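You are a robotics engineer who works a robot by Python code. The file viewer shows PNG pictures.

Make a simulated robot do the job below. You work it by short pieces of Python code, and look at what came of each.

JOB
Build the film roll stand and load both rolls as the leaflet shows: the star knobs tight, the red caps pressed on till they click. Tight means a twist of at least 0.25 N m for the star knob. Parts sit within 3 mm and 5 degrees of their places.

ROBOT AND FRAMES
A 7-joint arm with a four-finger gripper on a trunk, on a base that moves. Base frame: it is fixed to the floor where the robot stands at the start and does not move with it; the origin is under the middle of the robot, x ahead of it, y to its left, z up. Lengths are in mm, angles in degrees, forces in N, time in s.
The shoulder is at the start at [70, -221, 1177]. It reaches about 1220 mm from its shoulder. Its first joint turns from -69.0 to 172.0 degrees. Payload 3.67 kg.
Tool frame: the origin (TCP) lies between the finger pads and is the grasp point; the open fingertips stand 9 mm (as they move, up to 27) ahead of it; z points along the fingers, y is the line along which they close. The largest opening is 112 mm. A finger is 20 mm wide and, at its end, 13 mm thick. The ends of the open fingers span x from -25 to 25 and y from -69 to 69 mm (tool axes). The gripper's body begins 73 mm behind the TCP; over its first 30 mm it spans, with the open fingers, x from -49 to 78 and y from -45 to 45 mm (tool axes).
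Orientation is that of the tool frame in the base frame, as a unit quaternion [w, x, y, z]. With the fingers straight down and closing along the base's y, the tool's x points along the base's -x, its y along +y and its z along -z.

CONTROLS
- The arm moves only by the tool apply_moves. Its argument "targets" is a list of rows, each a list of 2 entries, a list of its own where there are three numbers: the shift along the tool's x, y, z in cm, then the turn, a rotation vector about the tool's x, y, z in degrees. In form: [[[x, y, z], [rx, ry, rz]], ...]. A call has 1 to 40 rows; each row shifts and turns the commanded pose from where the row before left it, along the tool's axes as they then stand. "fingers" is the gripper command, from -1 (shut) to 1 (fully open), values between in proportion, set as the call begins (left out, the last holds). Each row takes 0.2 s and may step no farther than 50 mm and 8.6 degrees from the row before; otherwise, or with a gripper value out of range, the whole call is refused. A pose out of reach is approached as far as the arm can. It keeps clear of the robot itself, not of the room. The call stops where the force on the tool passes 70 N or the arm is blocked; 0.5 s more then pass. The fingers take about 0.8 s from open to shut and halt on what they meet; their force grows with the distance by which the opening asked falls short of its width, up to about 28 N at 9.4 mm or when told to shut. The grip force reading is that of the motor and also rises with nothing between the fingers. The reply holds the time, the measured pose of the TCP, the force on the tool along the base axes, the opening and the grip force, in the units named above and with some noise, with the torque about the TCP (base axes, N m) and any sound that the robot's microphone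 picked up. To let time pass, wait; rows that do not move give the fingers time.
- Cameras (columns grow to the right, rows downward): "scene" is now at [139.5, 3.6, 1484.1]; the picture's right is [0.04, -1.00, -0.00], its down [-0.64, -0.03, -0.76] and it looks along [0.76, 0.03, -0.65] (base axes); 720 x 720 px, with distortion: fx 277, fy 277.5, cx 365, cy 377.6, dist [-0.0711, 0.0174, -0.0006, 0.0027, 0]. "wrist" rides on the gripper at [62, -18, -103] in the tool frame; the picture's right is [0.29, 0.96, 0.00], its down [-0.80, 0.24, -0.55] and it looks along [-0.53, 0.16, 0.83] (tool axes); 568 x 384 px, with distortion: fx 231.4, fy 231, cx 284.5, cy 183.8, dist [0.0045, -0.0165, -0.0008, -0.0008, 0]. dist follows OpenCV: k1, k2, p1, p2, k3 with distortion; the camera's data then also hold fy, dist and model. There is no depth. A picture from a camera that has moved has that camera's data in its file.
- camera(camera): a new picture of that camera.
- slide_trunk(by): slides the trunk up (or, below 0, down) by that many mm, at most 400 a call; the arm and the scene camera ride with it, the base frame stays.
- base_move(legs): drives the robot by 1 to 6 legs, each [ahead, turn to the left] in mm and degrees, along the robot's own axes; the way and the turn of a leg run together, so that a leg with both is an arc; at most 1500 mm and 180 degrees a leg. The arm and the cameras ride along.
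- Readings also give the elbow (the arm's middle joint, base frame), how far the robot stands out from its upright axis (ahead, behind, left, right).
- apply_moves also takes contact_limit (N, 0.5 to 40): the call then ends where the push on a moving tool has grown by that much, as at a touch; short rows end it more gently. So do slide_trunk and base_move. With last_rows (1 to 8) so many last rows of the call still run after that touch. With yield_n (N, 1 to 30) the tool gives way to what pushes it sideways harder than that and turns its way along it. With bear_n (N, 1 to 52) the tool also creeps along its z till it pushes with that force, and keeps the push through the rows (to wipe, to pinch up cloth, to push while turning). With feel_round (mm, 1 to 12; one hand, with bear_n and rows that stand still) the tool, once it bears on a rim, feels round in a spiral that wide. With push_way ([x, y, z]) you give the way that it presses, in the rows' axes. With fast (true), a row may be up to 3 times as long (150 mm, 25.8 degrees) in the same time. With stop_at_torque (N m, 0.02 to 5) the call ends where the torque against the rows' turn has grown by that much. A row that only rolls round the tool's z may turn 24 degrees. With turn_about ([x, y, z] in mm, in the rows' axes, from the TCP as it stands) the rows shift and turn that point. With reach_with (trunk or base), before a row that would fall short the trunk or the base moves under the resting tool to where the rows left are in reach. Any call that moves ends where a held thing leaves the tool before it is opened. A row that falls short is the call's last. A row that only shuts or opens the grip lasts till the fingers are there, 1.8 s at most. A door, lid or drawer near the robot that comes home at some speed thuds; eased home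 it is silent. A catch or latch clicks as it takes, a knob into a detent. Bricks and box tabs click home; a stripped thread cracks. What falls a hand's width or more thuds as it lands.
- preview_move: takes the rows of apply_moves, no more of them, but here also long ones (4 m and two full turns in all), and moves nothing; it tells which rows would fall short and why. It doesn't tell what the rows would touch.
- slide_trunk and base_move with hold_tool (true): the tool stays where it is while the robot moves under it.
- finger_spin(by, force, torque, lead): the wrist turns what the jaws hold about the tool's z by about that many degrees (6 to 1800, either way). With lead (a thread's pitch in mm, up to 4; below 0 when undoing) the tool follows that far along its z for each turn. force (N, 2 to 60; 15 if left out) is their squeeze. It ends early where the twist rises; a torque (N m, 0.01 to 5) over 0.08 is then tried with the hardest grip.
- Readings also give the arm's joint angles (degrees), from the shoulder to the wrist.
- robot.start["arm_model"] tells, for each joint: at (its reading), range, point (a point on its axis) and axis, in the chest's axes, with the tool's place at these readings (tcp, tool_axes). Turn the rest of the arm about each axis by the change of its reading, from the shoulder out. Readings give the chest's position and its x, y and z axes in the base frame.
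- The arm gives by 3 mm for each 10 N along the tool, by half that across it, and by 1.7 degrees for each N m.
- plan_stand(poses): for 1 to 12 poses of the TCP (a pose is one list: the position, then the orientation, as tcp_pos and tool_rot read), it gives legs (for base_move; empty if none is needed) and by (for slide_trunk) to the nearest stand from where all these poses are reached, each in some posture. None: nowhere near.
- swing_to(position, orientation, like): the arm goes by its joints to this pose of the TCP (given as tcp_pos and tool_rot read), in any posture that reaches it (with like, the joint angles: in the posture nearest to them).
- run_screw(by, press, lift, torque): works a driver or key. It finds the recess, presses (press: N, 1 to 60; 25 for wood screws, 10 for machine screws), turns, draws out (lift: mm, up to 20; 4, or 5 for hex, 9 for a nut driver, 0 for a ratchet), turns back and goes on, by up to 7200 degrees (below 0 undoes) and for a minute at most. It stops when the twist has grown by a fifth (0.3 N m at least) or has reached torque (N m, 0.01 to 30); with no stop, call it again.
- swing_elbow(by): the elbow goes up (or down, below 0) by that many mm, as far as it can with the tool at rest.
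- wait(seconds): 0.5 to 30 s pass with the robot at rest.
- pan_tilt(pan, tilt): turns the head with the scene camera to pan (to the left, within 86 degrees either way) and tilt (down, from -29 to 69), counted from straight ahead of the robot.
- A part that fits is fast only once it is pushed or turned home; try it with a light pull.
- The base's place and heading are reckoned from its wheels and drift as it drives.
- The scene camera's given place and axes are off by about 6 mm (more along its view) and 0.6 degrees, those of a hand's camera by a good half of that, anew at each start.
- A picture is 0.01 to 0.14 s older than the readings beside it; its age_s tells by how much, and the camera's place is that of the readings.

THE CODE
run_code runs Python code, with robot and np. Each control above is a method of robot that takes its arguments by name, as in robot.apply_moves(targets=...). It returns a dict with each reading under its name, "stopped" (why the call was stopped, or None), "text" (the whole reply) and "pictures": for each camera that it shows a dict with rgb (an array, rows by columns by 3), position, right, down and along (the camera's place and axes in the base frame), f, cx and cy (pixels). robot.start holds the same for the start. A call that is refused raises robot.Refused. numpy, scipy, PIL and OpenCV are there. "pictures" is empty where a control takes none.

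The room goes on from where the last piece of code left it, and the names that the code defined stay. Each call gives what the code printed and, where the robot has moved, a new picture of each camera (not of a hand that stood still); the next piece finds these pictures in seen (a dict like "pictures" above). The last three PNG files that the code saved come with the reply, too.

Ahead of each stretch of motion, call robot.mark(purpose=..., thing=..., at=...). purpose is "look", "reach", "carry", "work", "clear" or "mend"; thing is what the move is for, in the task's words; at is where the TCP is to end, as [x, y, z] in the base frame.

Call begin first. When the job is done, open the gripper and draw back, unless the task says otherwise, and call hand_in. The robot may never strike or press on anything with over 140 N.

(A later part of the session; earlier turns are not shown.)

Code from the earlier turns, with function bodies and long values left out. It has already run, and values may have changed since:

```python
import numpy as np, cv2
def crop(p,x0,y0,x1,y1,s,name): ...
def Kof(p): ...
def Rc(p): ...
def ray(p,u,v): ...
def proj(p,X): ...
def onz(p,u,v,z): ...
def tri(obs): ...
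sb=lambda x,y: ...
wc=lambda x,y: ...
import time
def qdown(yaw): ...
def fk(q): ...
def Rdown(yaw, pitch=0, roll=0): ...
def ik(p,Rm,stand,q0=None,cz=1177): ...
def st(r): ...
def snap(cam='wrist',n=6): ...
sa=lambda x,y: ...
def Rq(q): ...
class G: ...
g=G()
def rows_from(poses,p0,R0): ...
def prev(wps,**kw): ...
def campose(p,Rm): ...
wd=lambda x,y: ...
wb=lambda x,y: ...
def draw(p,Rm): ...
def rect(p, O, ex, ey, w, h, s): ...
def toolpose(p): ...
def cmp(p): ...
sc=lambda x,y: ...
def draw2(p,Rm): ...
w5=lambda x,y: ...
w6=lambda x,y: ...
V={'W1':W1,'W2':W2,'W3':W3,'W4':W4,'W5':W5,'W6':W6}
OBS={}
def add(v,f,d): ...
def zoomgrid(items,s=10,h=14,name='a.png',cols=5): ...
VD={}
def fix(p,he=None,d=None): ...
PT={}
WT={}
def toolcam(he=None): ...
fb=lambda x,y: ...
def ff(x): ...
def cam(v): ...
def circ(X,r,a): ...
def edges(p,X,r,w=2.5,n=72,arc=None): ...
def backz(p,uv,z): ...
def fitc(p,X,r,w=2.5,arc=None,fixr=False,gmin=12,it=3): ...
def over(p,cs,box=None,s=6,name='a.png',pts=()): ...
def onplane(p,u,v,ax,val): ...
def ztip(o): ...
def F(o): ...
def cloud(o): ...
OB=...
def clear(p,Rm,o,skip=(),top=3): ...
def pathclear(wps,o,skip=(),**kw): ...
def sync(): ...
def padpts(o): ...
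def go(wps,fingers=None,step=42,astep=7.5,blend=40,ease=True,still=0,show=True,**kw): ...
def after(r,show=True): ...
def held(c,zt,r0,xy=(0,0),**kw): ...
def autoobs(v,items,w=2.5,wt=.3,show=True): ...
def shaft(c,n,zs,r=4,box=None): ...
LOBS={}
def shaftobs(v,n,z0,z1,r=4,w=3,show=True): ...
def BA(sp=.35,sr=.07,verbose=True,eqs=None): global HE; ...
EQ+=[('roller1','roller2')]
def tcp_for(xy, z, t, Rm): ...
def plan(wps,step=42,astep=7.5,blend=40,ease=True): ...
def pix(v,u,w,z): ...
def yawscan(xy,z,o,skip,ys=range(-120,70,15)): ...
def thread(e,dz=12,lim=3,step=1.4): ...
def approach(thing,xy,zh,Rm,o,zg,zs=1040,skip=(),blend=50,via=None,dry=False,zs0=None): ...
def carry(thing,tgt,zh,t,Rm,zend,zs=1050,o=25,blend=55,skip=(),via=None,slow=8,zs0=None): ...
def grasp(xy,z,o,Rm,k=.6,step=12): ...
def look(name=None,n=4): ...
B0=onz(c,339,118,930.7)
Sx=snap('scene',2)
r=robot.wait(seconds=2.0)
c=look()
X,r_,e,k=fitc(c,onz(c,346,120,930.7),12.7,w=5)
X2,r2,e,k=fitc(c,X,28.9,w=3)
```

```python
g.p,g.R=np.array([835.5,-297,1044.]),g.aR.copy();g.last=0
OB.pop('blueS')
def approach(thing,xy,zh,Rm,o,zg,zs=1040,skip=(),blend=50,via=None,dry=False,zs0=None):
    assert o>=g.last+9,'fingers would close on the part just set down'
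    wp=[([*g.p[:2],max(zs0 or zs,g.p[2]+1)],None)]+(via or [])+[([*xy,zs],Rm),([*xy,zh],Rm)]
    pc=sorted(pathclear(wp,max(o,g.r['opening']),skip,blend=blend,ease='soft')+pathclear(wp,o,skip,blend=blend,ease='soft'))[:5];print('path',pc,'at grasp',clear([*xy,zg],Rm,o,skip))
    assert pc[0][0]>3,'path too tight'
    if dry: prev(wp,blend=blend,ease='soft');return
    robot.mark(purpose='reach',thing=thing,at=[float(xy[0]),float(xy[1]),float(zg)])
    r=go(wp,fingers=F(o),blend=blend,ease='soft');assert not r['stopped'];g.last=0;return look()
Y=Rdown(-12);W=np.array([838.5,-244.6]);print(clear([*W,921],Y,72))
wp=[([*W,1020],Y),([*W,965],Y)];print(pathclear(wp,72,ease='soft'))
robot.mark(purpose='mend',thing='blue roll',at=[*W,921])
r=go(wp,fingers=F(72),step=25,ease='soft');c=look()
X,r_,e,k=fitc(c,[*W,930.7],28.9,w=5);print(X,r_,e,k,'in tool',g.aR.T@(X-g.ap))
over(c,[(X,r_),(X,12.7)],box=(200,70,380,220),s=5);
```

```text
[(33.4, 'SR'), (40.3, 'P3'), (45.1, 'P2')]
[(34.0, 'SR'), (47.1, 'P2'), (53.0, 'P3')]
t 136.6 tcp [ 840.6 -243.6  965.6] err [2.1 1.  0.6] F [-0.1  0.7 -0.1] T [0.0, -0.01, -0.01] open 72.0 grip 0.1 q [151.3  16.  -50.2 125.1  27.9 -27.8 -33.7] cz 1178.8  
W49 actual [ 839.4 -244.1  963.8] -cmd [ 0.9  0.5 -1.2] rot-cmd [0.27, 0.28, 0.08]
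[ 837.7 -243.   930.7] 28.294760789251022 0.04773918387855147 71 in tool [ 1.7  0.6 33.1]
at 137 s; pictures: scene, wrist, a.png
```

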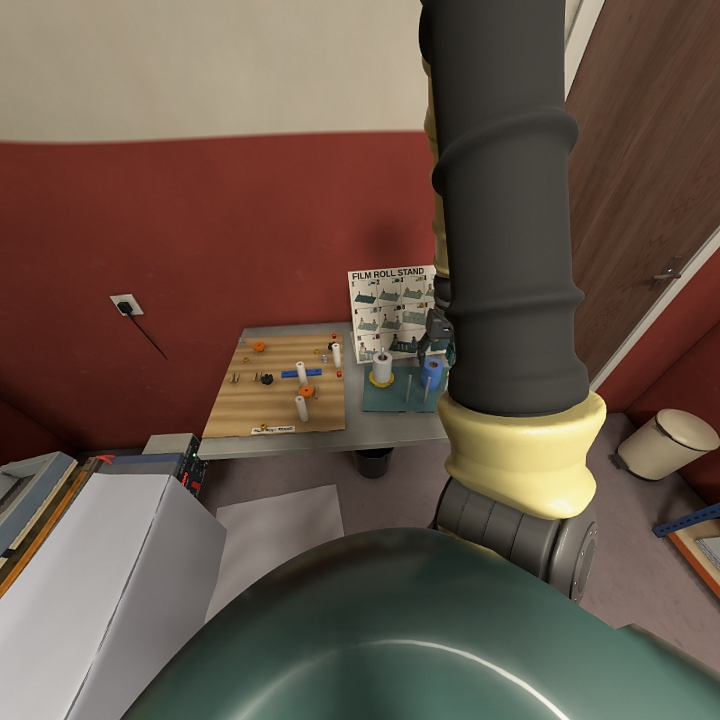

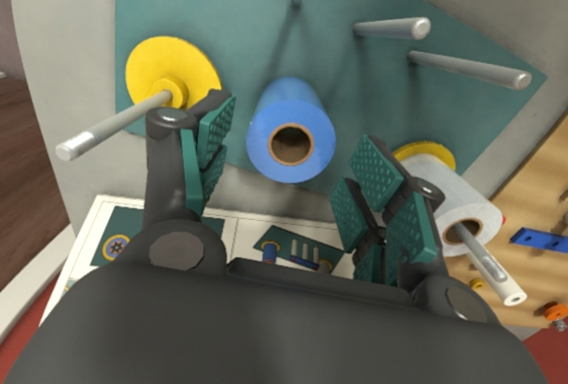

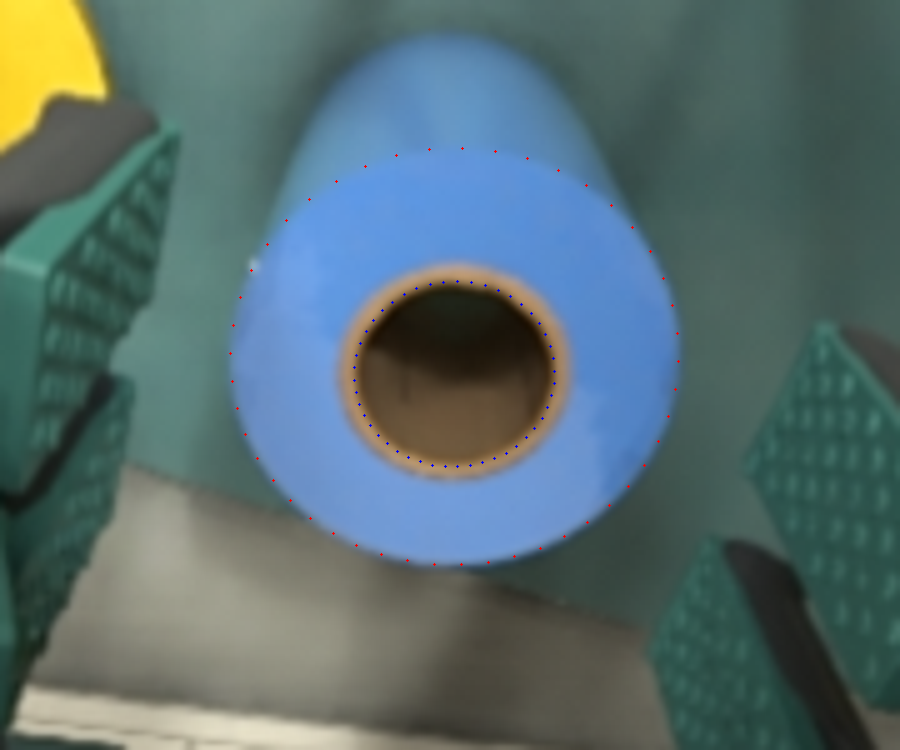

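```python
r=go([(g.p+[-.2,1,-45],Y)],step=20,ease='soft',show=False)
r=go([],still=1,fingers=F(50));c=look()
def depthfit(c,z0,r0,xy=(0,0),w=3):
    # depth from the known radius
    X,r_,th=held(c,z0,r0,xy,w=w);C=c['position'];X=C+(X-C)*r0/r_;th=g.aR.T@(X-g.ap);print('  by size',np.round(th,2).tolist());return X,th
X,th=depthfit(c,g.ap[2]-930.7,28.85,w=4)
t=np.array([th[0],th[1],th[2]+80.2]);zt_top=th[2];tgt=PT['SR'][:2]+[.8,-.8]
robot.mark(purpose='mend',thing='blue roll',at=[*tgt,929])
_m=robot.mark
def carry(thing,tgt,zh,t,Rm,zend,zs=1050,o=25,blend=55,skip=(),via=None,slow=8,zs0=None,purpose='carry'):
    robot.mark(purpose=purpose,thing=thing,at=[float(tgt[0]),float(tgt[1]),float(zend)])
    wp=[([*g.p[:2],zs0 or zs],None)]+(via or [])+[(tcp_for(tgt,zs,t,Rm),Rm),(tcp_for(tgt,zh+slow,t,Rm),Rm)]
    pc=pathclear(wp,o,skip,blend=blend,ease='soft');print('path',pc);assert pc[0][0]>3
    poses=plan(wp,42,7.5,blend,'soft')[:-2]
    a=poses[-1][0];b=tcp_for(tgt,zh,t,Rm);n=int(np.ceil(np.linalg.norm(b-a)/2.2))
    poses+=[(a+(b-a)*(i+1)/n,Rm) for i in range(n)]
    while poses:
        part,poses=poses[:40],poses[40:]
        r=robot.apply_moves(targets=rows_from(part,g.p,g.R));g.p,g.R=part[-1];after(r)
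        assert not r['stopped'],r['stopped']
    return look()
c=carry('blue roll',tgt,876+t[2]+4,t,Y,929,zs=1100,o=55,blend=35,skip=['SR'],purpose='mend')
X,r_,th=held(c,zt_top,12.7,w=3)
Xp,rp,e,k=fitc(c,PT['SR']-[0,0,.7],3.9,w=4);print(Xp,rp,e,k,'post in tool',g.aR.T@(Xp-g.ap))
Xf,rf,e,k=fitc(c,[*Xp[:2],857.2],40,w=4,arc=(95,275));print('flange',Xf,rf,e,k,g.aR.T@(Xf-g.ap))
Xb,rb,e,k=fitc(c,g.ap+g.aR@t,28.9,w=3,arc=(135,235),fixr=True);print('roll bottom',Xb,rb,e,k,g.aR.T@(Xb-g.ap))
over(c,[(X,r_),(Xp,rp),(Xf,rf),(Xb,rb)],box=(225,55,360,235),s=5);
```

```text
t 138.9 tcp [ 838.7 -244.4  919.3] err [ 0.4 -0.8 -0.7] F [-0.9  1.3  0.4] T [0.01, 0.01, -0.01] open 56.0 grip 15.6 q [148.9  20.4 -47.5 125.   28.5 -22.5 -34.2] cz 1178.8 ['mean force: [0.21, -0.15, -0.07]'] 
W50 actual [ 839.3 -243.8  919.2] -cmd [ 1.  -0.2 -0.8] rot-cmd [0.34, 0.19, 0.14]
held [1.48, -0.39, -11.48] r 28.42 res 0.05 64
  by size [0.59, -0.09, -10.09]
path [(46.7, 'P2'), (48.7, 'P3'), (52.7, 'P1'), (134.1, 'leaflet')]
t 142.8 tcp [ 829.8 -343.2  950.7] err [ 1.3 -1.   0.6] F [ 0.5 -0.8 -1.1] T [-0.02, -0.02, 0.0] open 56.0 grip 16.0 q [153.7  24.2 -57.8 120.8  23.1 -27.5 -38.8] cz 1178.4  
W51 actual [ 829.7 -342.7  950. ] -cmd [ 1.2 -0.6 -0.1] rot-cmd [0.29, 0.12, 0.03]
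held [0.65, -0.17, -10.09] r 12.73 res 0.04 63
[ 827.8 -342.1  980.3] 3.9371953600008713 0.15560943869181276 62 post in tool [  2.1   0.4 -30.4]
flange [ 828.7 -342.6  857.2] 40.29096113881886 0.08666372328011818 67 [ 0.7 -0.4 92.8]
roll bottom [ 829.3 -343.   879.9] 28.899903652278336 0.04183549721942548 72 [ 0.1 -0.6 70.1]
at 143 s; pictures: scene, wrist, a.png
```

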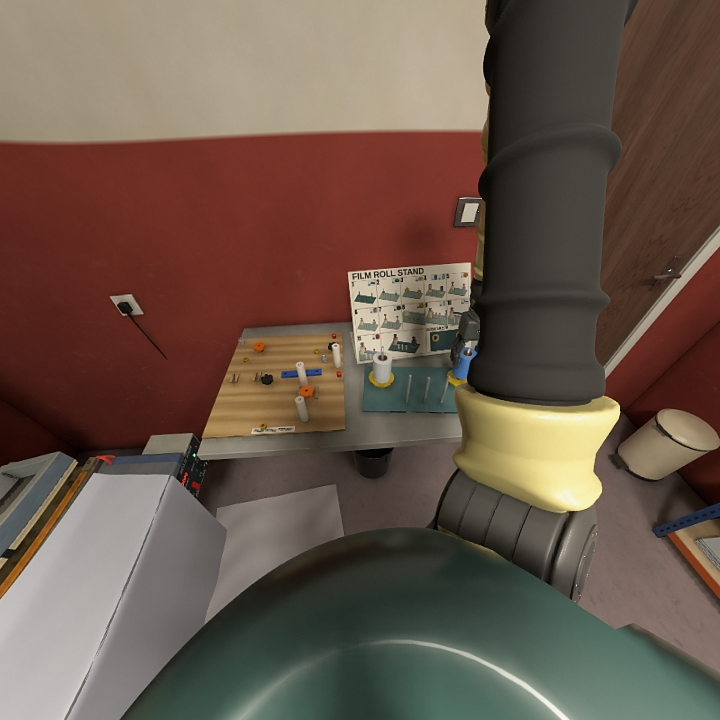

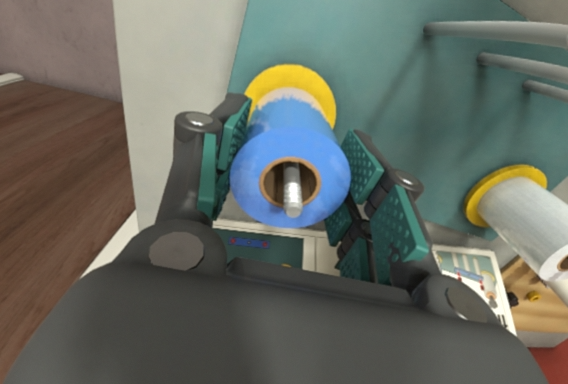

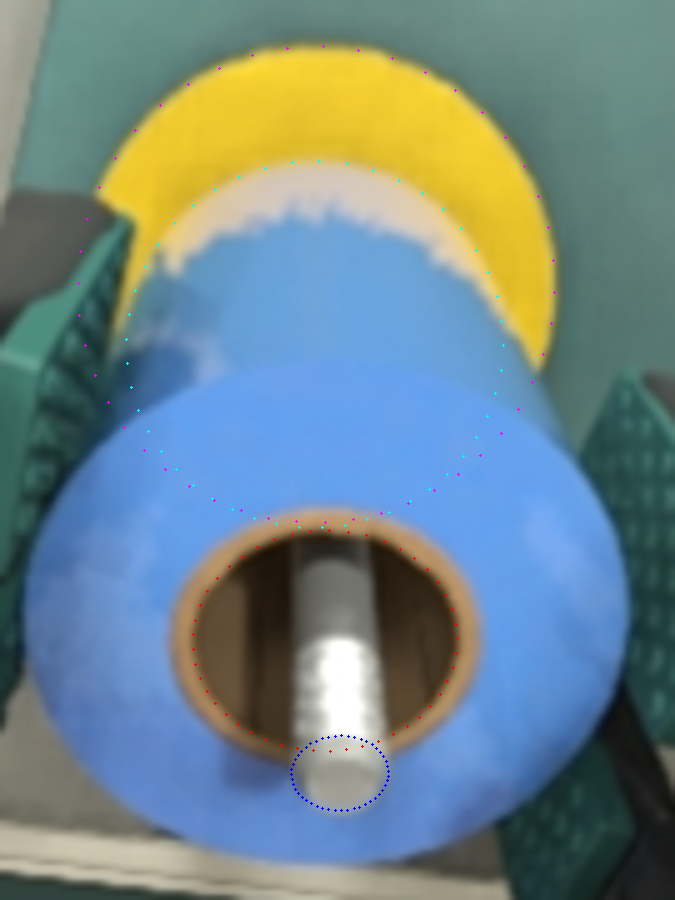

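```python
r=thread([-.2,0],27,lim=4,step=1.8)
c=look();zb=g.ap[2]-t[2];print('roll bottom z',zb)
if zb<861.5:
    robot.mark(purpose='clear',thing='blue roll',at=[*tgt,1040])
    r=go([],still=1,fingers=F(71));g.last=58
    c=look();X,r_,e,k=fitc(c,[*tgt,939],28.9);print(X,r_,e,k)
    OB['blueS']=[*PT['SR'][:2],29,939]
```

```text
t 144.2 tcp [ 830.1 -341.6  944.5] err [ 1.8  0.6 -0. ] F [ 0.7  0.6 -1.4] T [0.01, -0.01, 0.01] open 56.0 grip 15.7 q [153.6  24.7 -57.6 120.8  23.1 -26.9 -38.8] cz 1178.4 ["stopped in row 4: the force on the tool changed by as much as was asked; the commanded pose now lies on the row's line, as far along as the tool got"] 
W52 actual [ 828.8 -343.   944.5] -cmd [ 0.5 -0.8 -0. ] rot-cmd [0.31, 0.01, 0.12]
roll bottom z 874.4076728376372
at 144 s; pictures: scene, wrist
```

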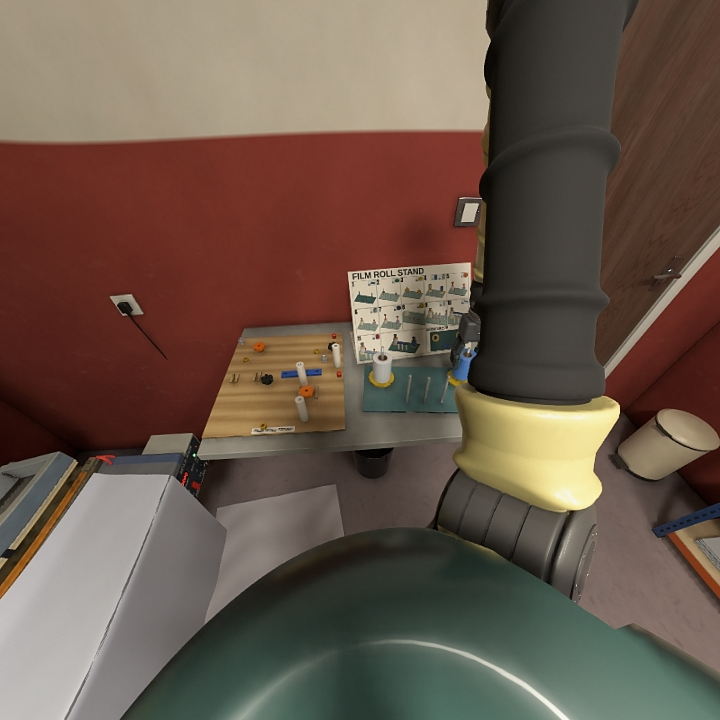

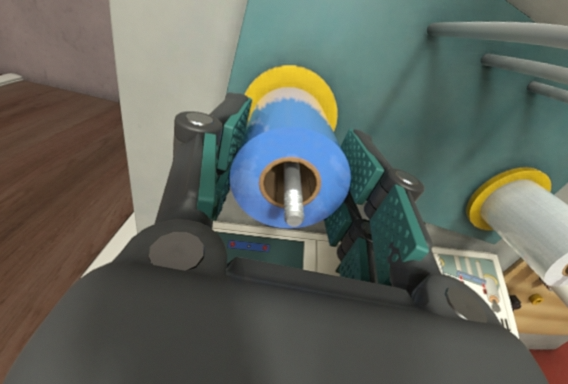

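```python
def rollcheck(v,zb_tool,zf_tool):
    c=cam(v);ap,aR=toolpose(V[v])
    Xf,rf,e,k=fitc(c,ap+aR@[.5,-.3,zf_tool],40.3,w=4,arc=(95,275),fixr=True)
    Xb,rb,e,k=fitc(c,ap+aR@[.5,-.3,zb_tool],28.9,w=3,arc=(125,245),fixr=True)
    print(v,'flange-roll (world)',np.round((Xf-Xb)[:2],2).tolist())
rollcheck('W38',70.1,72.1);rollcheck('W44',70.1,72.1);rollcheck('W43',70.1,89.1);rollcheck('W52',70.1,89.1)
X,r_,th=held(c,zt_top,12.7,w=3)
Xp,rp,e,k=fitc(c,g.ap+g.aR@[1,0,-34.5],3.9,w=4);print(Xp,rp,e,k,'post in tool',g.aR.T@(Xp-g.ap))
```

```text
W38 flange-roll (world) [0.28, 0.72]
W44 flange-roll (world) [-0.11, 0.6]
W43 flange-roll (world) [0.15, -0.47]
W52 flange-roll (world) [-0.12, 0.84]
held [0.63, -0.17, -10.09] r 12.72 res 0.05 68
[ 827.8 -342.   979. ] 3.86686505976297 0.10597862913787237 49 post in tool [  1.2   0.9 -34.5]
at 144 s; pictures: none, as the robot has not moved
```

```python
def feel(n=6,w=2,rows=3):
    off=g.ap-g.p
    r=robot.apply_moves(targets=[[[0,0,0],[0,0,0]]]*rows,bear_n=n,feel_round=w);after(r)
    c=look();g.p=(g.ap+g.mp)/2;return c
c=feel(6,2);print(g.r['text'][-400:]);zb=g.ap[2]-t[2];print('roll bottom z',zb)
```

```text
t 162.8 tcp [ 825.5 -340.5  929.7] err [ -2.8   1.7 -14.8] F [ 1.7 -0.8  5.5] T [-0.01, -0.04, -0.02] open 56.0 grip 16.1 q [154.1  26.7 -56.5 121.3  20.9 -24.2 -38.5] cz 1178.4 ['mean force: [-0.39, -0.26, 3.91]', 'the tool went since the first touch: [-2.7, 1.7, -0.2]'] 
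W53 actual [ 826.2 -341.5  930. ] -cmd [ -2.1   0.7 -14.5] rot-cmd [0.15, -0.3, 1.69]
joints allow a turn about the tool's z of: [250.0, -180.0]
the tool went since the first touch: [-2.7, 1.7, -0.2]
trunk travel left (down, up): [-626.0, 214.0]
robot x, y, heading: [174.1, 94.1, 30.1]
stands out: [396.0, 280.0, 300.0, 766.0]
chest position: [173.2, 94.1, 1178.4]
chest axes: [[0.8624, 0.5062, -0.0001], [-0.5062, 0.8624, 0.0003], [0.0002, -0.0002, 1.0]]
head pan, tilt: [-45.0, 45.0]
roll bottom z 859.9410476411902
at 163 s; pictures: scene, wrist
```

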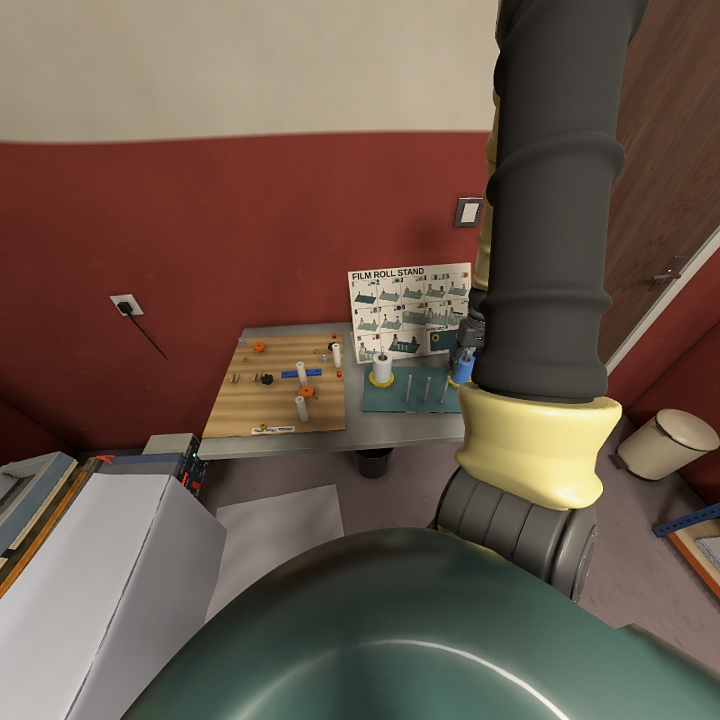

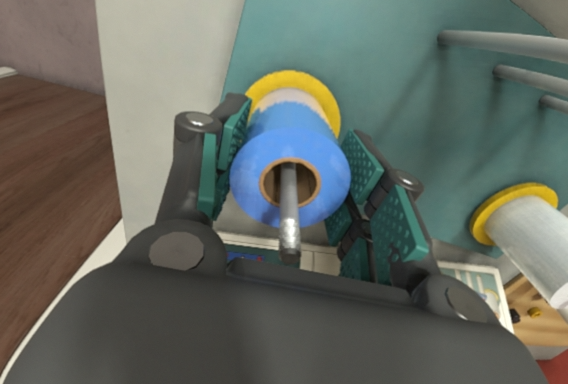

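```python
g.R=g.aR.copy()
robot.mark(purpose='clear',thing='blue roll',at=[*tgt,1040])
r=go([],still=1,fingers=F(70));g.last=58
c=look();X,r_,e,k=fitc(c,[*tgt,939],28.9);print(X,r_,e,k)
g.p=(g.ap+g.mp)/2;g.R=g.aR.copy()
OB['blueS']=[*PT['SR'][:2],29,939]
Y=Rdown(3);W=np.array([889,137.5])
c=approach('orange cone',W,908,Y,70,886.5,skip=['cone1'],zs=1045)
X,r_,e,k=fitc(c,[*W,868.5],4.6,w=5);print(X,r_,e,k,'in tool',g.aR.T@(X-g.ap))
over(c,[(X,r_),(X,21)],box=(200,70,380,220),s=5);
```

```text
t 163.9 tcp [ 826.  -341.   929.2] err [ 0.2  0.  -0.7] F [ 0.6  0.8 -0.3] T [-0.02, -0.01, 0.0] open 69.8 grip 0.1 q [154.1  26.9 -56.6 121.2  20.8 -24.2 -38.5] cz 1178.4 ['mean force: [0.4, 0.03, 0.08]'] 
W54 actual [ 825.8 -341.1  929.1] -cmd [-0.  -0.1 -0.8] rot-cmd [0.13, 0.04, -0.13]
[ 825.9 -340.8  939. ] 29.131231363222295 0.039827489023000595 63
path [(6.0, 'blueS'), (6.0, 'blueS'), (27.8, 'SR'), (27.8, 'SR'), (28.2, 'roller2')] at grasp [(22.3, 'roller2'), (34.8, 'roller1'), (49.5, 'bar0')]
t 168.4 tcp [900.1 136.7 904.8] err [11.1 -0.8 -3.2] F [-0.2 -0.9  0.1] T [0.0, -0.01, -0.03] open 69.8 grip 0.0 q [136.8  -7.7 -18.9 116.1  39.4 -29.8 -15.9] cz 1178.5  
W55 actual [899.4 135.5 905. ] -cmd [10.4 -2.  -3. ] rot-cmd [-0.09, 0.37, -1.31]
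[889.4 137.  868.5] 4.5353064149852536 0.04896316134089984 72 in tool [ 9.7  1.8 36.5]
at 168 s; pictures: scene, wrist, a.png
```

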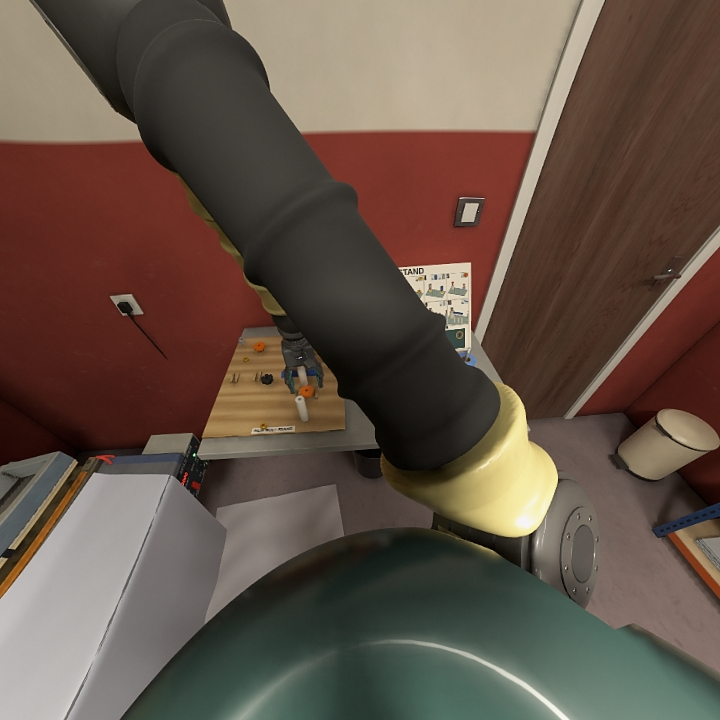

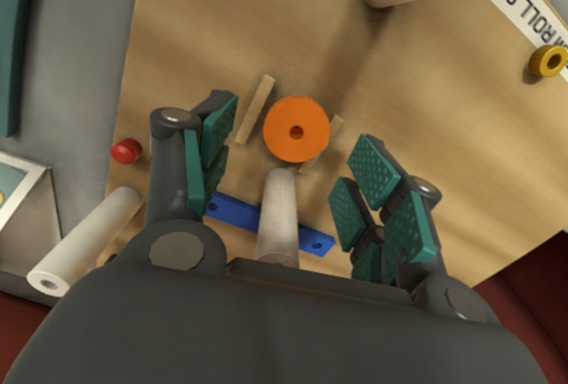

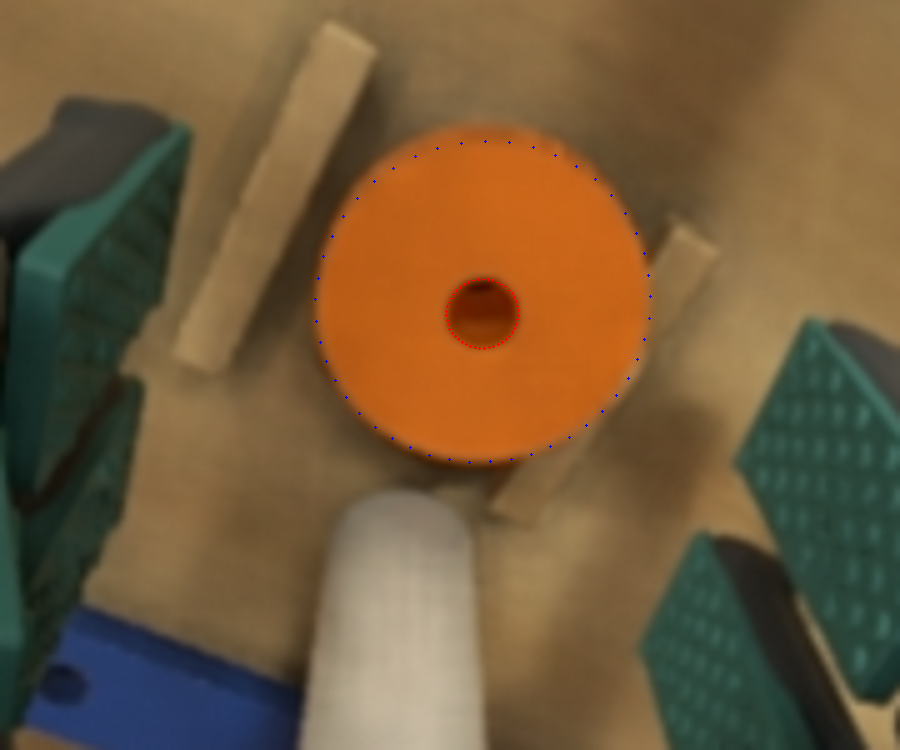

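```python
g.p=(g.ap+g.mp)/2-[.7,0,0];g.R=g.aR.copy()
r=go([([889.2,137,898],Y),([889.2,137,886.5],Y)],step=10,blend=6,ease='soft')
r=go([],still=1,fingers=F(34));c=look()
X,th=depthfit(c,g.ap[2]-868.5,21,w=4)
X,r_,th2=held(c,g.ap[2]-868.5,4.55,th[:2])
over(c,[(X,r_),(X,21)],box=(220,100,360,220),s=6);
```

```text
t 170.1 tcp [888.6 138.6 887.4] err [-0.6  1.6  0.9] F [-0.4  0.5  0. ] T [0.01, -0.05, 0.06] open 69.8 grip 0.1 q [136.   -6.9 -17.3 117.4  39.7 -26.4 -17.3] cz 1178.5  
t 170.8 tcp [888.9 138.4 887.1] err [-0.3  1.4  0.6] F [0.3 0.3 0.4] T [0.01, 0.03, 0.03] open 38.0 grip 9.5 q [136.   -6.8 -17.3 117.3  39.7 -26.4 -17.4] cz 1178.5 ['mean force: [0.27, -0.22, 0.11]'] 
W56 actual [890.3 136.8 887.4] -cmd [ 1.1 -0.2  0.9] rot-cmd [-0.23, -0.04, 0.08]
held [-0.04, -0.24, 18.86] r 21.03 res 0.07 53
  by size [0.03, -0.26, 18.72]
held [-0.05, -0.21, 18.86] r 4.54 res 0.03 72
at 171 s; pictures: scene, wrist, a.png
```

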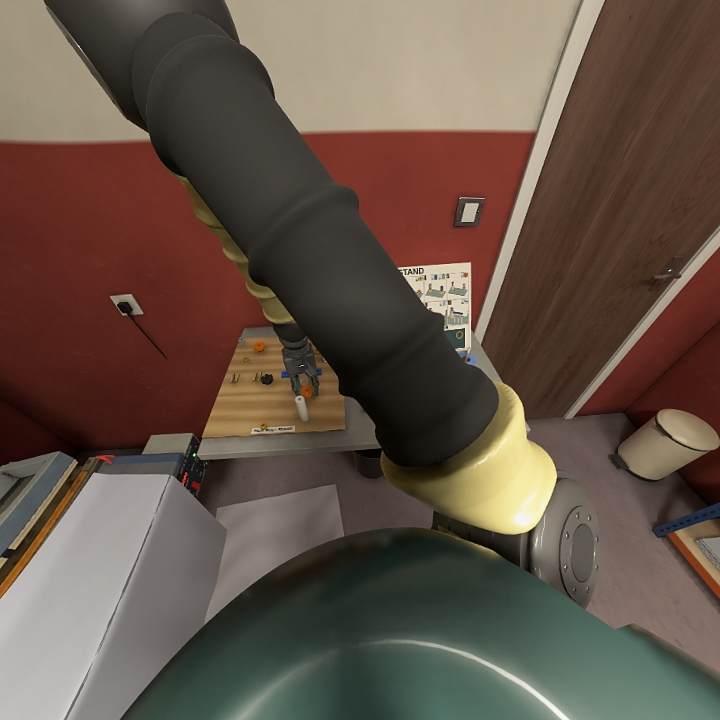

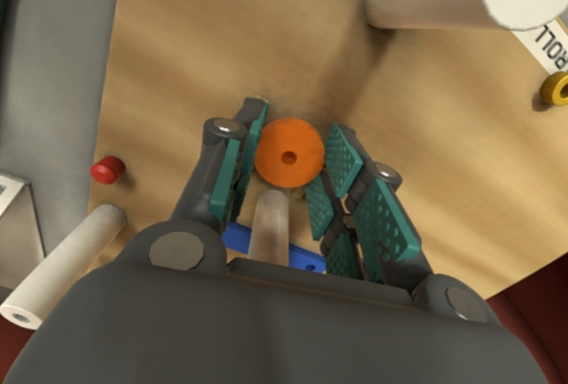

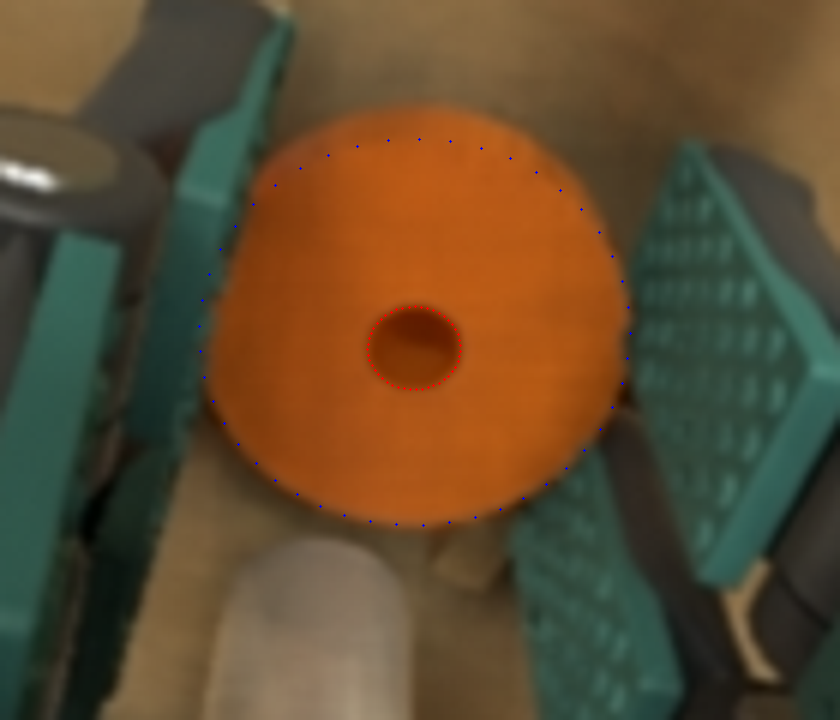

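```python
def gmask(o):
    m=np.zeros((384,568),np.uint8);tc=toolcam();h=o/2;zt=ztip(o)
    def hull(Q):
        cv2.fillConvexPoly(m,cv2.convexHull(proj(tc,np.array(Q,float)).astype(np.int32)),1)
    for sg in(1,-1):
        hull([(x,sg*y,z) for x in(-26,27) for y,z in[(h-1,zt),(h+14,zt),(h-1,zt-52),(h+21,zt-42),(h+21,zt-58)]])
        hull([(x,sg*y,z) for x in(-26,27) for y,z in[(h-1,zt-50),(h+21,zt-58),(15,-78),(42,-78)]])
    cv2.fillConvexPoly(m,np.array([(0,384),(40,310),(110,255),(140,218),(215,218),(232,255),(420,285),(440,270),(480,275),(530,330),(568,384)],np.int32),1)
    return cv2.dilate(m,np.ones((5,5),np.uint8))
VO={'W%d'%i:o for i,o in {1:112,2:112,3:112,4:112,5:112,6:112,7:55,8:55,9:41,10:41,11:41,12:41,13:41,14:41,15:55,16:55,17:55,18:40,19:40,20:40,21:40,22:55,23:38,24:20,25:20,26:20,27:20,28:38,29:38,30:20,31:20,32:20,33:20,34:70,35:72,36:56,37:56,38:56,39:72,40:72,41:56,42:56,43:56,44:56,45:72,48:54,49:72,50:56,51:56,52:56,53:56,54:70,55:70,56:38}.items()}
for n,X in dict(collar3=[1106,331.7,855.5],cone2=[1153,282,868.5],knob2=[1087.2,22.3,868]).items():PT.setdefault(n,np.array(X,float))
LM=dict(P1=3.3,P2=3.3,P3=3.3,SL=3.3,SR=3.3,roller1=12,roller2=12,roller3=12,barL=4.6,barM=4.6,barR=4.6,collar1=4.3,collar2=4.3,collar3=4.3,cone2=4.55)
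def landmarks(v,o,names=None,tol=3.,show=False):
    c=cam(v);m=gmask(o);out={}
    for n,r0 in LM.items():
        if names and n not in names:continue
        Xc=(PT[n]-c['position'])@Rc(c)
        if Xc[2]<40 or np.hypot(*Xc[:2])/Xc[2]>1.35:continue
        d=PT[n]-c['position']
        if -d[2]/np.linalg.norm(d)<.55:continue
        q=proj(c,circ(PT[n],r0+1,np.linspace(0,6.3,16)))
        if q.min()<2 or q[:,0].max()>565 or q[:,1].max()>381 or m[q[:,1].astype(int),q[:,0].astype(int)].any():continue
        try:X,r_,e,k=fitc(c,PT[n],r0,w=tol)
        except Exception:continue
        px=np.linalg.norm(d)/231;dp=np.linalg.norm(proj(c,X)[0]-proj(c,PT[n])[0])
        ok=abs(r_-r0)<.45 and k>=66 and e<.17*px and dp<tol+1
        if show:print(v,n,X-PT[n],round(r_,2),round(e/px,2),k,ok)
        if ok:out[n]=proj(c,X)[0]
    return out
SH=dict(P1=(865,945),P2=(865,938),P3=(865,945))
def shafts(v,o):
    c=cam(v);m=gmask(o);out={}
    for n,(a,b) in SH.items():
        zs=np.arange(a,b,3.);Q=np.c_[np.tile(PT[n][:2],(len(zs),1)),zs];Xc=(Q-c['position'])@Rc(c);q=proj(c,Q)
        ok=(Xc[:,2]>30)&(np.hypot(Xc[:,0],Xc[:,1])/np.abs(Xc[:,2])<1.35)&(q.min(1)>10)&(q[:,0]<556)&(q[:,1]<372)
        ok[ok]&=cv2.dilate(m,np.ones((15,15),np.uint8))[q[ok,1].astype(int),q[ok,0].astype(int)]==0
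        if ok.sum()>8 and np.linalg.norm(PT[n][:2]-c['position'][:2])>45 and np.ptp(zs[ok])<3*ok.sum()+1:
            try:shaftobs(v,n,zs[ok][0],zs[ok][-1],show=False);out[n]=LOBS[(v,n)]
            except Exception:pass
    return out
cnt=0
for v,o in VO.items():
    if v in('W8','W9','W12','W14','W18','W20','W21','W24','W26','W27','W30','W32','W33','W38','W41','W43','W44','W50','W52','W53','W56'):continue
    L_=landmarks(v,o)
    for n,uv in L_.items():OBS[(v,n)]=uv;WT[(v,n)]=.3
    S_=shafts(v,o) if int(v[1:])<35 or int(v[1:])>47 else {}
    print(v,list(L_),list(S_),end=' | ')
t0=time.time();EQ+=[('collar1','collar3'),('barL','barM'),('cone1','cone2')];BA(sp=.7,sr=.08);print(time.time()-t0)
print(np.std(np.array(list(VD.values())),0).round(2).tolist())
```

```text
W1 ['collar1'] [] | W2 ['roller1', 'barL', 'collar1', 'collar3'] [] | W3 ['roller3', 'collar2'] [] | W4 [] [] | W5 ['P1', 'barR'] ['P1', 'P2'] | W6 ['P1', 'P2', 'P3'] ['P2', 'P3'] | W7 ['roller1'] [] | W10 ['P1', 'P2', 'roller3', 'barR', 'collar2'] ['P1', 'P2', 'P3'] | W11 ['roller3', 'barR', 'collar2'] ['P1', 'P2', 'P3'] | W13 ['roller3', 'barR', 'collar2'] ['P1', 'P2', 'P3'] | W15 [] ['P1', 'P2'] | W16 ['barL'] [] | W17 ['barL'] [] | W19 ['P2', 'P3'] ['P1', 'P2', 'P3'] | W22 [] ['P3'] | W23 ['barL'] [] | W25 ['barR'] [] | W28 [] [] | W29 ['collar3', 'cone2'] [] | W31 ['P2'] ['P1', 'P2', 'P3'] | W34 [] ['P3'] | W35 ['barL'] [] | W36 ['barL'] [] | W37 ['barR'] [] | W39 [] [] | W40 ['barL', 'collar2', 'collar3', 'cone2'] [] | W42 [] [] | W45 [] [] | W48 ['P2'] ['P1', 'P2', 'P3'] | W49 [] ['P1', 'P2'] | W51 [] ['P2', 'P3'] | W54 [] ['P2', 'P3'] | W55 ['barL', 'collar1'] [] | HE [-2.53, -2.2, 0.52, -0.19, -0.22, -0.27] sd [0.29, 0.21, 0.65, 0.07, 0.06, 0.05] rms px 0.3 fing [56.6  8.9]
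big {('W5', 'P3'): [0.9, -1.8], ('W6', 'barL'): [0.5, -1.8]} {}
{'W36': [0.31, 0.19, 0.32, 0.01, -0.02, 0.01], 'W37': [-0.36, 0.24, -0.02, 0.01, 0.02, 0.02], 'W40': [0.25, 0.3, -0.48, 0.03, -0.0, -0.01], 'W48': [-0.73, 0.8, 0.36, 0.04, 0.03, 0.02], 'W49': [-0.68, -0.11, -0.0, -0.0, 0.02, 0.01], 'W51': [-0.73, 0.05, -0.0, 0.0, 0.03, 0.03], 'W54': [0.46, -0.0, 0.0, -0.0, -0.01, -0.01], 'W55': [0.08, -0.02, 0.14, -0.0, -0.02, 0.01]}
{'collar1': [801.0, 270.6, 855.8], 'white': [885.4, 211.2, 927.3], 'cone1': [889.1, 137.3, 867.9], 'green2': [1037.4, 154.4, 849.9], 'flangeB': [1153.0, 168.4, 868.5], 'barM': [986.0, 145.8, 855.0], 'green1': [794.8, 83.5, 850.0], 'roller1': [802.4, 155.0, 931.2], 'roller2': [939.3, 142.3, 931.3], 'blue': [1058.3, 277.2, 926.3], 'collar2': [1085.7, 83.2, 855.8], 'barR': [978.7, 94.1, 855.0], 'barL': [995.3, 196.9, 855.0], 'knob1': [977.0, 255.6, 867.1], 'P3': [756.3, -245.4, 960.1], 'P2': [770.6, -195.5, 952.8], 'P1': [784.9, -145.7, 960.1], 'SR': [827.2, -341.7, 980.8], 'SL': [896.0, -101.8, 980.8], 'roller3': [998.7, 22.4, 931.3], 'plFL': [786.2, -15.3, 849.9], 'plBL': [966.4, -66.2, 849.9], 'cone2': [1154.4, 282.4, 867.9], 'collar3': [1108.1, 332.6, 855.8]}
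3.0851247310638428
[0.41, 0.39, 0.23, 0.02, 0.03, 0.03]
at 171 s; pictures: none, as the robot has not moved
```

```python
ROFF={}
for v,n in[('W39','SL'),('W54','SR')]:
    cc=cam(v);Xr,rr,e,k=fitc(cc,[*PT[n][:2],939],28.85,w=4);C=cc['position'];Xr=C+(Xr-C)*28.85/rr
    Xp,rp,e2,k=fitc(cc,[*Xr[:2],Xr[2]+41.0],3.9,w=4);print(v,Xr,rr,Xp,rp,e2,k);ROFF[n]=(Xp-Xr)[:2]
    im=over(cc,[(Xr,28.85),(Xp,rp),(Xr,12.7)],s=6,name=v+'.png')
print(ROFF)
OB.pop('cone1')
t=np.array([0,-.25,39.9]);tgt=PT['SL'][:2].copy();Y=Rdown(-5)
c=carry('orange cone',tgt,981+t[2]+3,t,Y,966,zs=1062,o=40,blend=45)
X,r_,th=held(c,18.8,4.55)
print('miss by readings',tgt-(g.ap+g.aR@t)[:2])
Xr,rr,e,k=fitc(c,[*tgt,939],28.85,w=4,arc=(115,260),fixr=True);print('roll',Xr,e,k,'miss by roll',Xr[:2]+ROFF['SL']-(g.ap+g.aR@t)[:2])
over(c,[(X,r_),(Xr,28.85)],box=(220,70,360,200),s=6);
```

```text
W39 [ 896.7 -102.   938.6] 28.73031731363385 [ 896.6 -101.3  979.6] 3.829123324693213 0.0809012543110923 54
W54 [ 825.8 -340.9  939.8] 29.11354166698134 [ 826.2 -341.   980.8] 3.6555726637080634 0.07379170184455908 44
{'SL': array([-0. ,  0.7]), 'SR': array([ 0.5, -0.2])}
path [(16.8, 'roller2'), (28.7, 'SL'), (46.7, 'roller1'), (57.3, 'bar1')]
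t 175.1 tcp [ 896.8 -100.3 1024. ] err [0.8 1.2 0.1] F [-1.   0.  -0.5] T [0.01, -0.02, -0.02] open 38.0 grip 9.5 q [150.    3.2 -39.2 121.1  27.6 -36.5 -24. ] cz 1179.2  
W57 actual [ 897.2 -101.4 1023.4] -cmd [ 1.1  0.1 -0.5] rot-cmd [-0.07, 0.16, 0.29]
held [-0.08, -0.15, 18.8] r 4.52 res 0.03 72
miss by readings [-1.  -0.1]
roll [ 896.4 -101.8  939. ] 0.09498977994175917 58 miss by roll [-0.7  0.6]
at 175 s; pictures: scene, wrist, W39.png, W54.png, a.png
```

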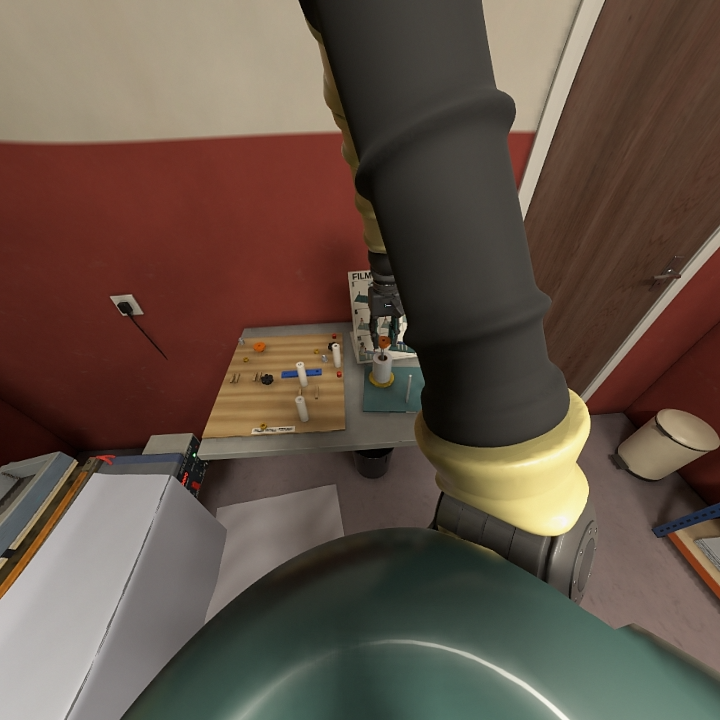

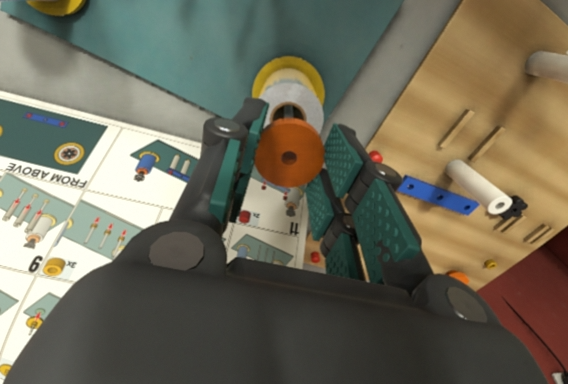

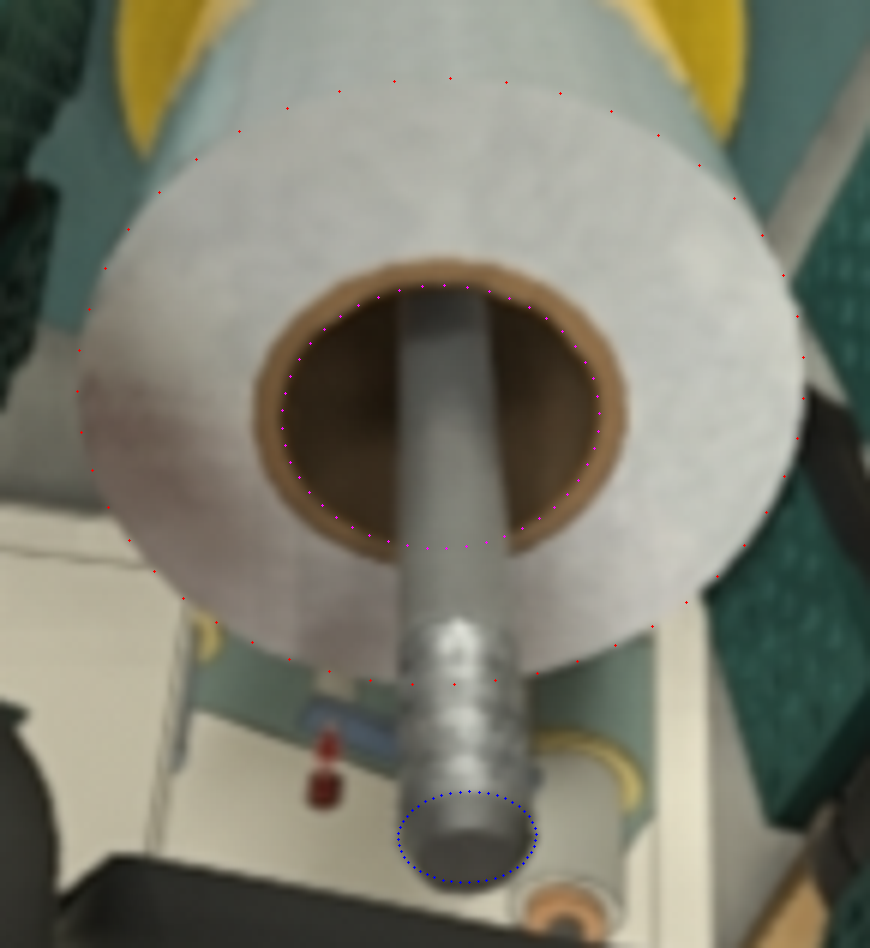

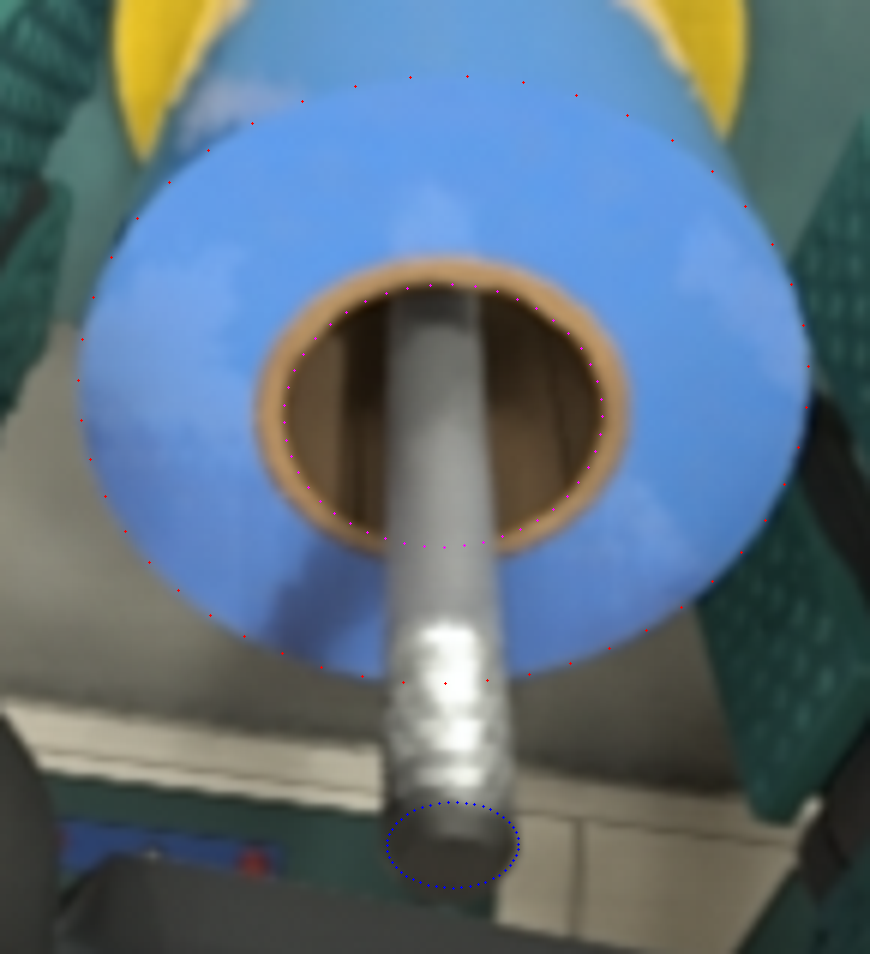

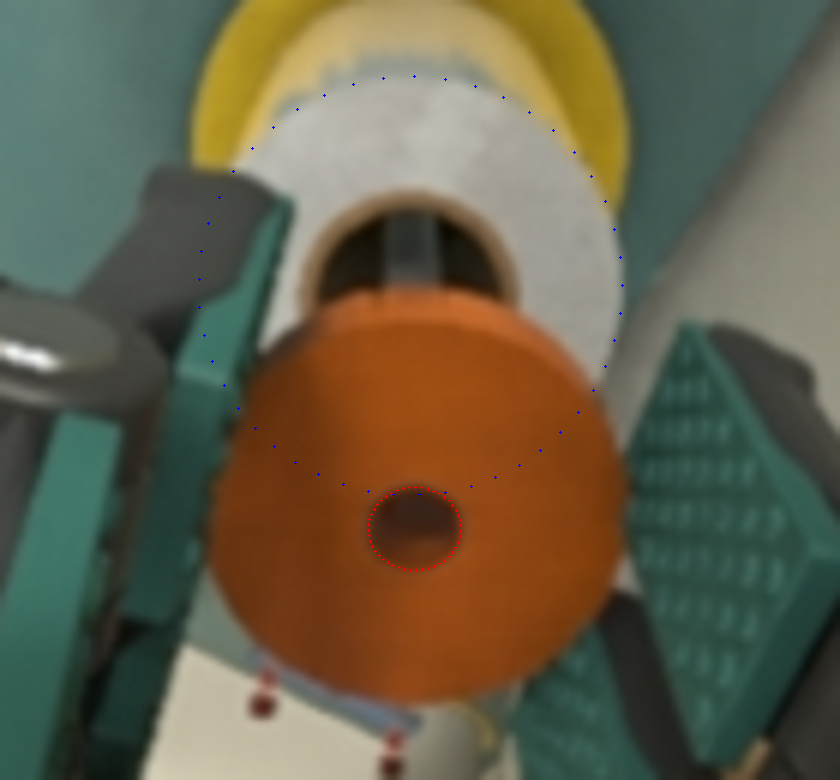

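```python
r=thread([-.6,.3],12,lim=4)
c=look()
if not r['stopped']:
    r=go([(np.r_[g.p[:2],984],Y)],step=5,contact_limit=5,ease=False)
    if not r['stopped']: r=go([(np.r_[g.p[:2],960],Y)],step=2,contact_limit=5,ease=False)
    c=look()
X,r_,th=held(c,18.8,21);print('cone top z',g.ap[2]-18.8)
over(c,[(X,r_),([*tgt,939],28.85)],box=(220,70,360,240),s=5);
```

```text
t 177.1 tcp [ 895.2 -100.3 1012.7] err [-0.2  0.9  0.8] F [2.1 0.2 0.8] T [-0.04, -0.06, -0.01] open 38.0 grip 9.8 q [149.4   3.9 -38.7 121.4  28.  -35.  -24. ] cz 1179.3  
W58 actual [ 895.2 -100.1 1013.1] -cmd [-0.2  1.1  1.2] rot-cmd [-0.13, -0.07, -0.08]
t 179.1 tcp [ 895.1 -101.6  988.6] err [-0.3 -0.4 -0.3] F [2.1 0.2 0.7] T [0.01, -0.04, -0.02] open 38.0 grip 9.6 q [147.8   5.8 -37.4 121.6  28.5 -32.2 -24.3] cz 1179.3 ["stopped in row 6: the force on the tool changed by as much as was asked; the commanded pose now lies on the row's line, as far along as the tool got"] 
W59 actual [ 896.  -101.7  988.9] -cmd [ 0.6 -0.5  0. ] rot-cmd [-0.1, 0.07, -0.07]
held [0.01, -0.14, 18.8] r 20.88 res 0.09 62
cone top z 970.1061345415706
at 179 s; pictures: scene, wrist, a.png
```

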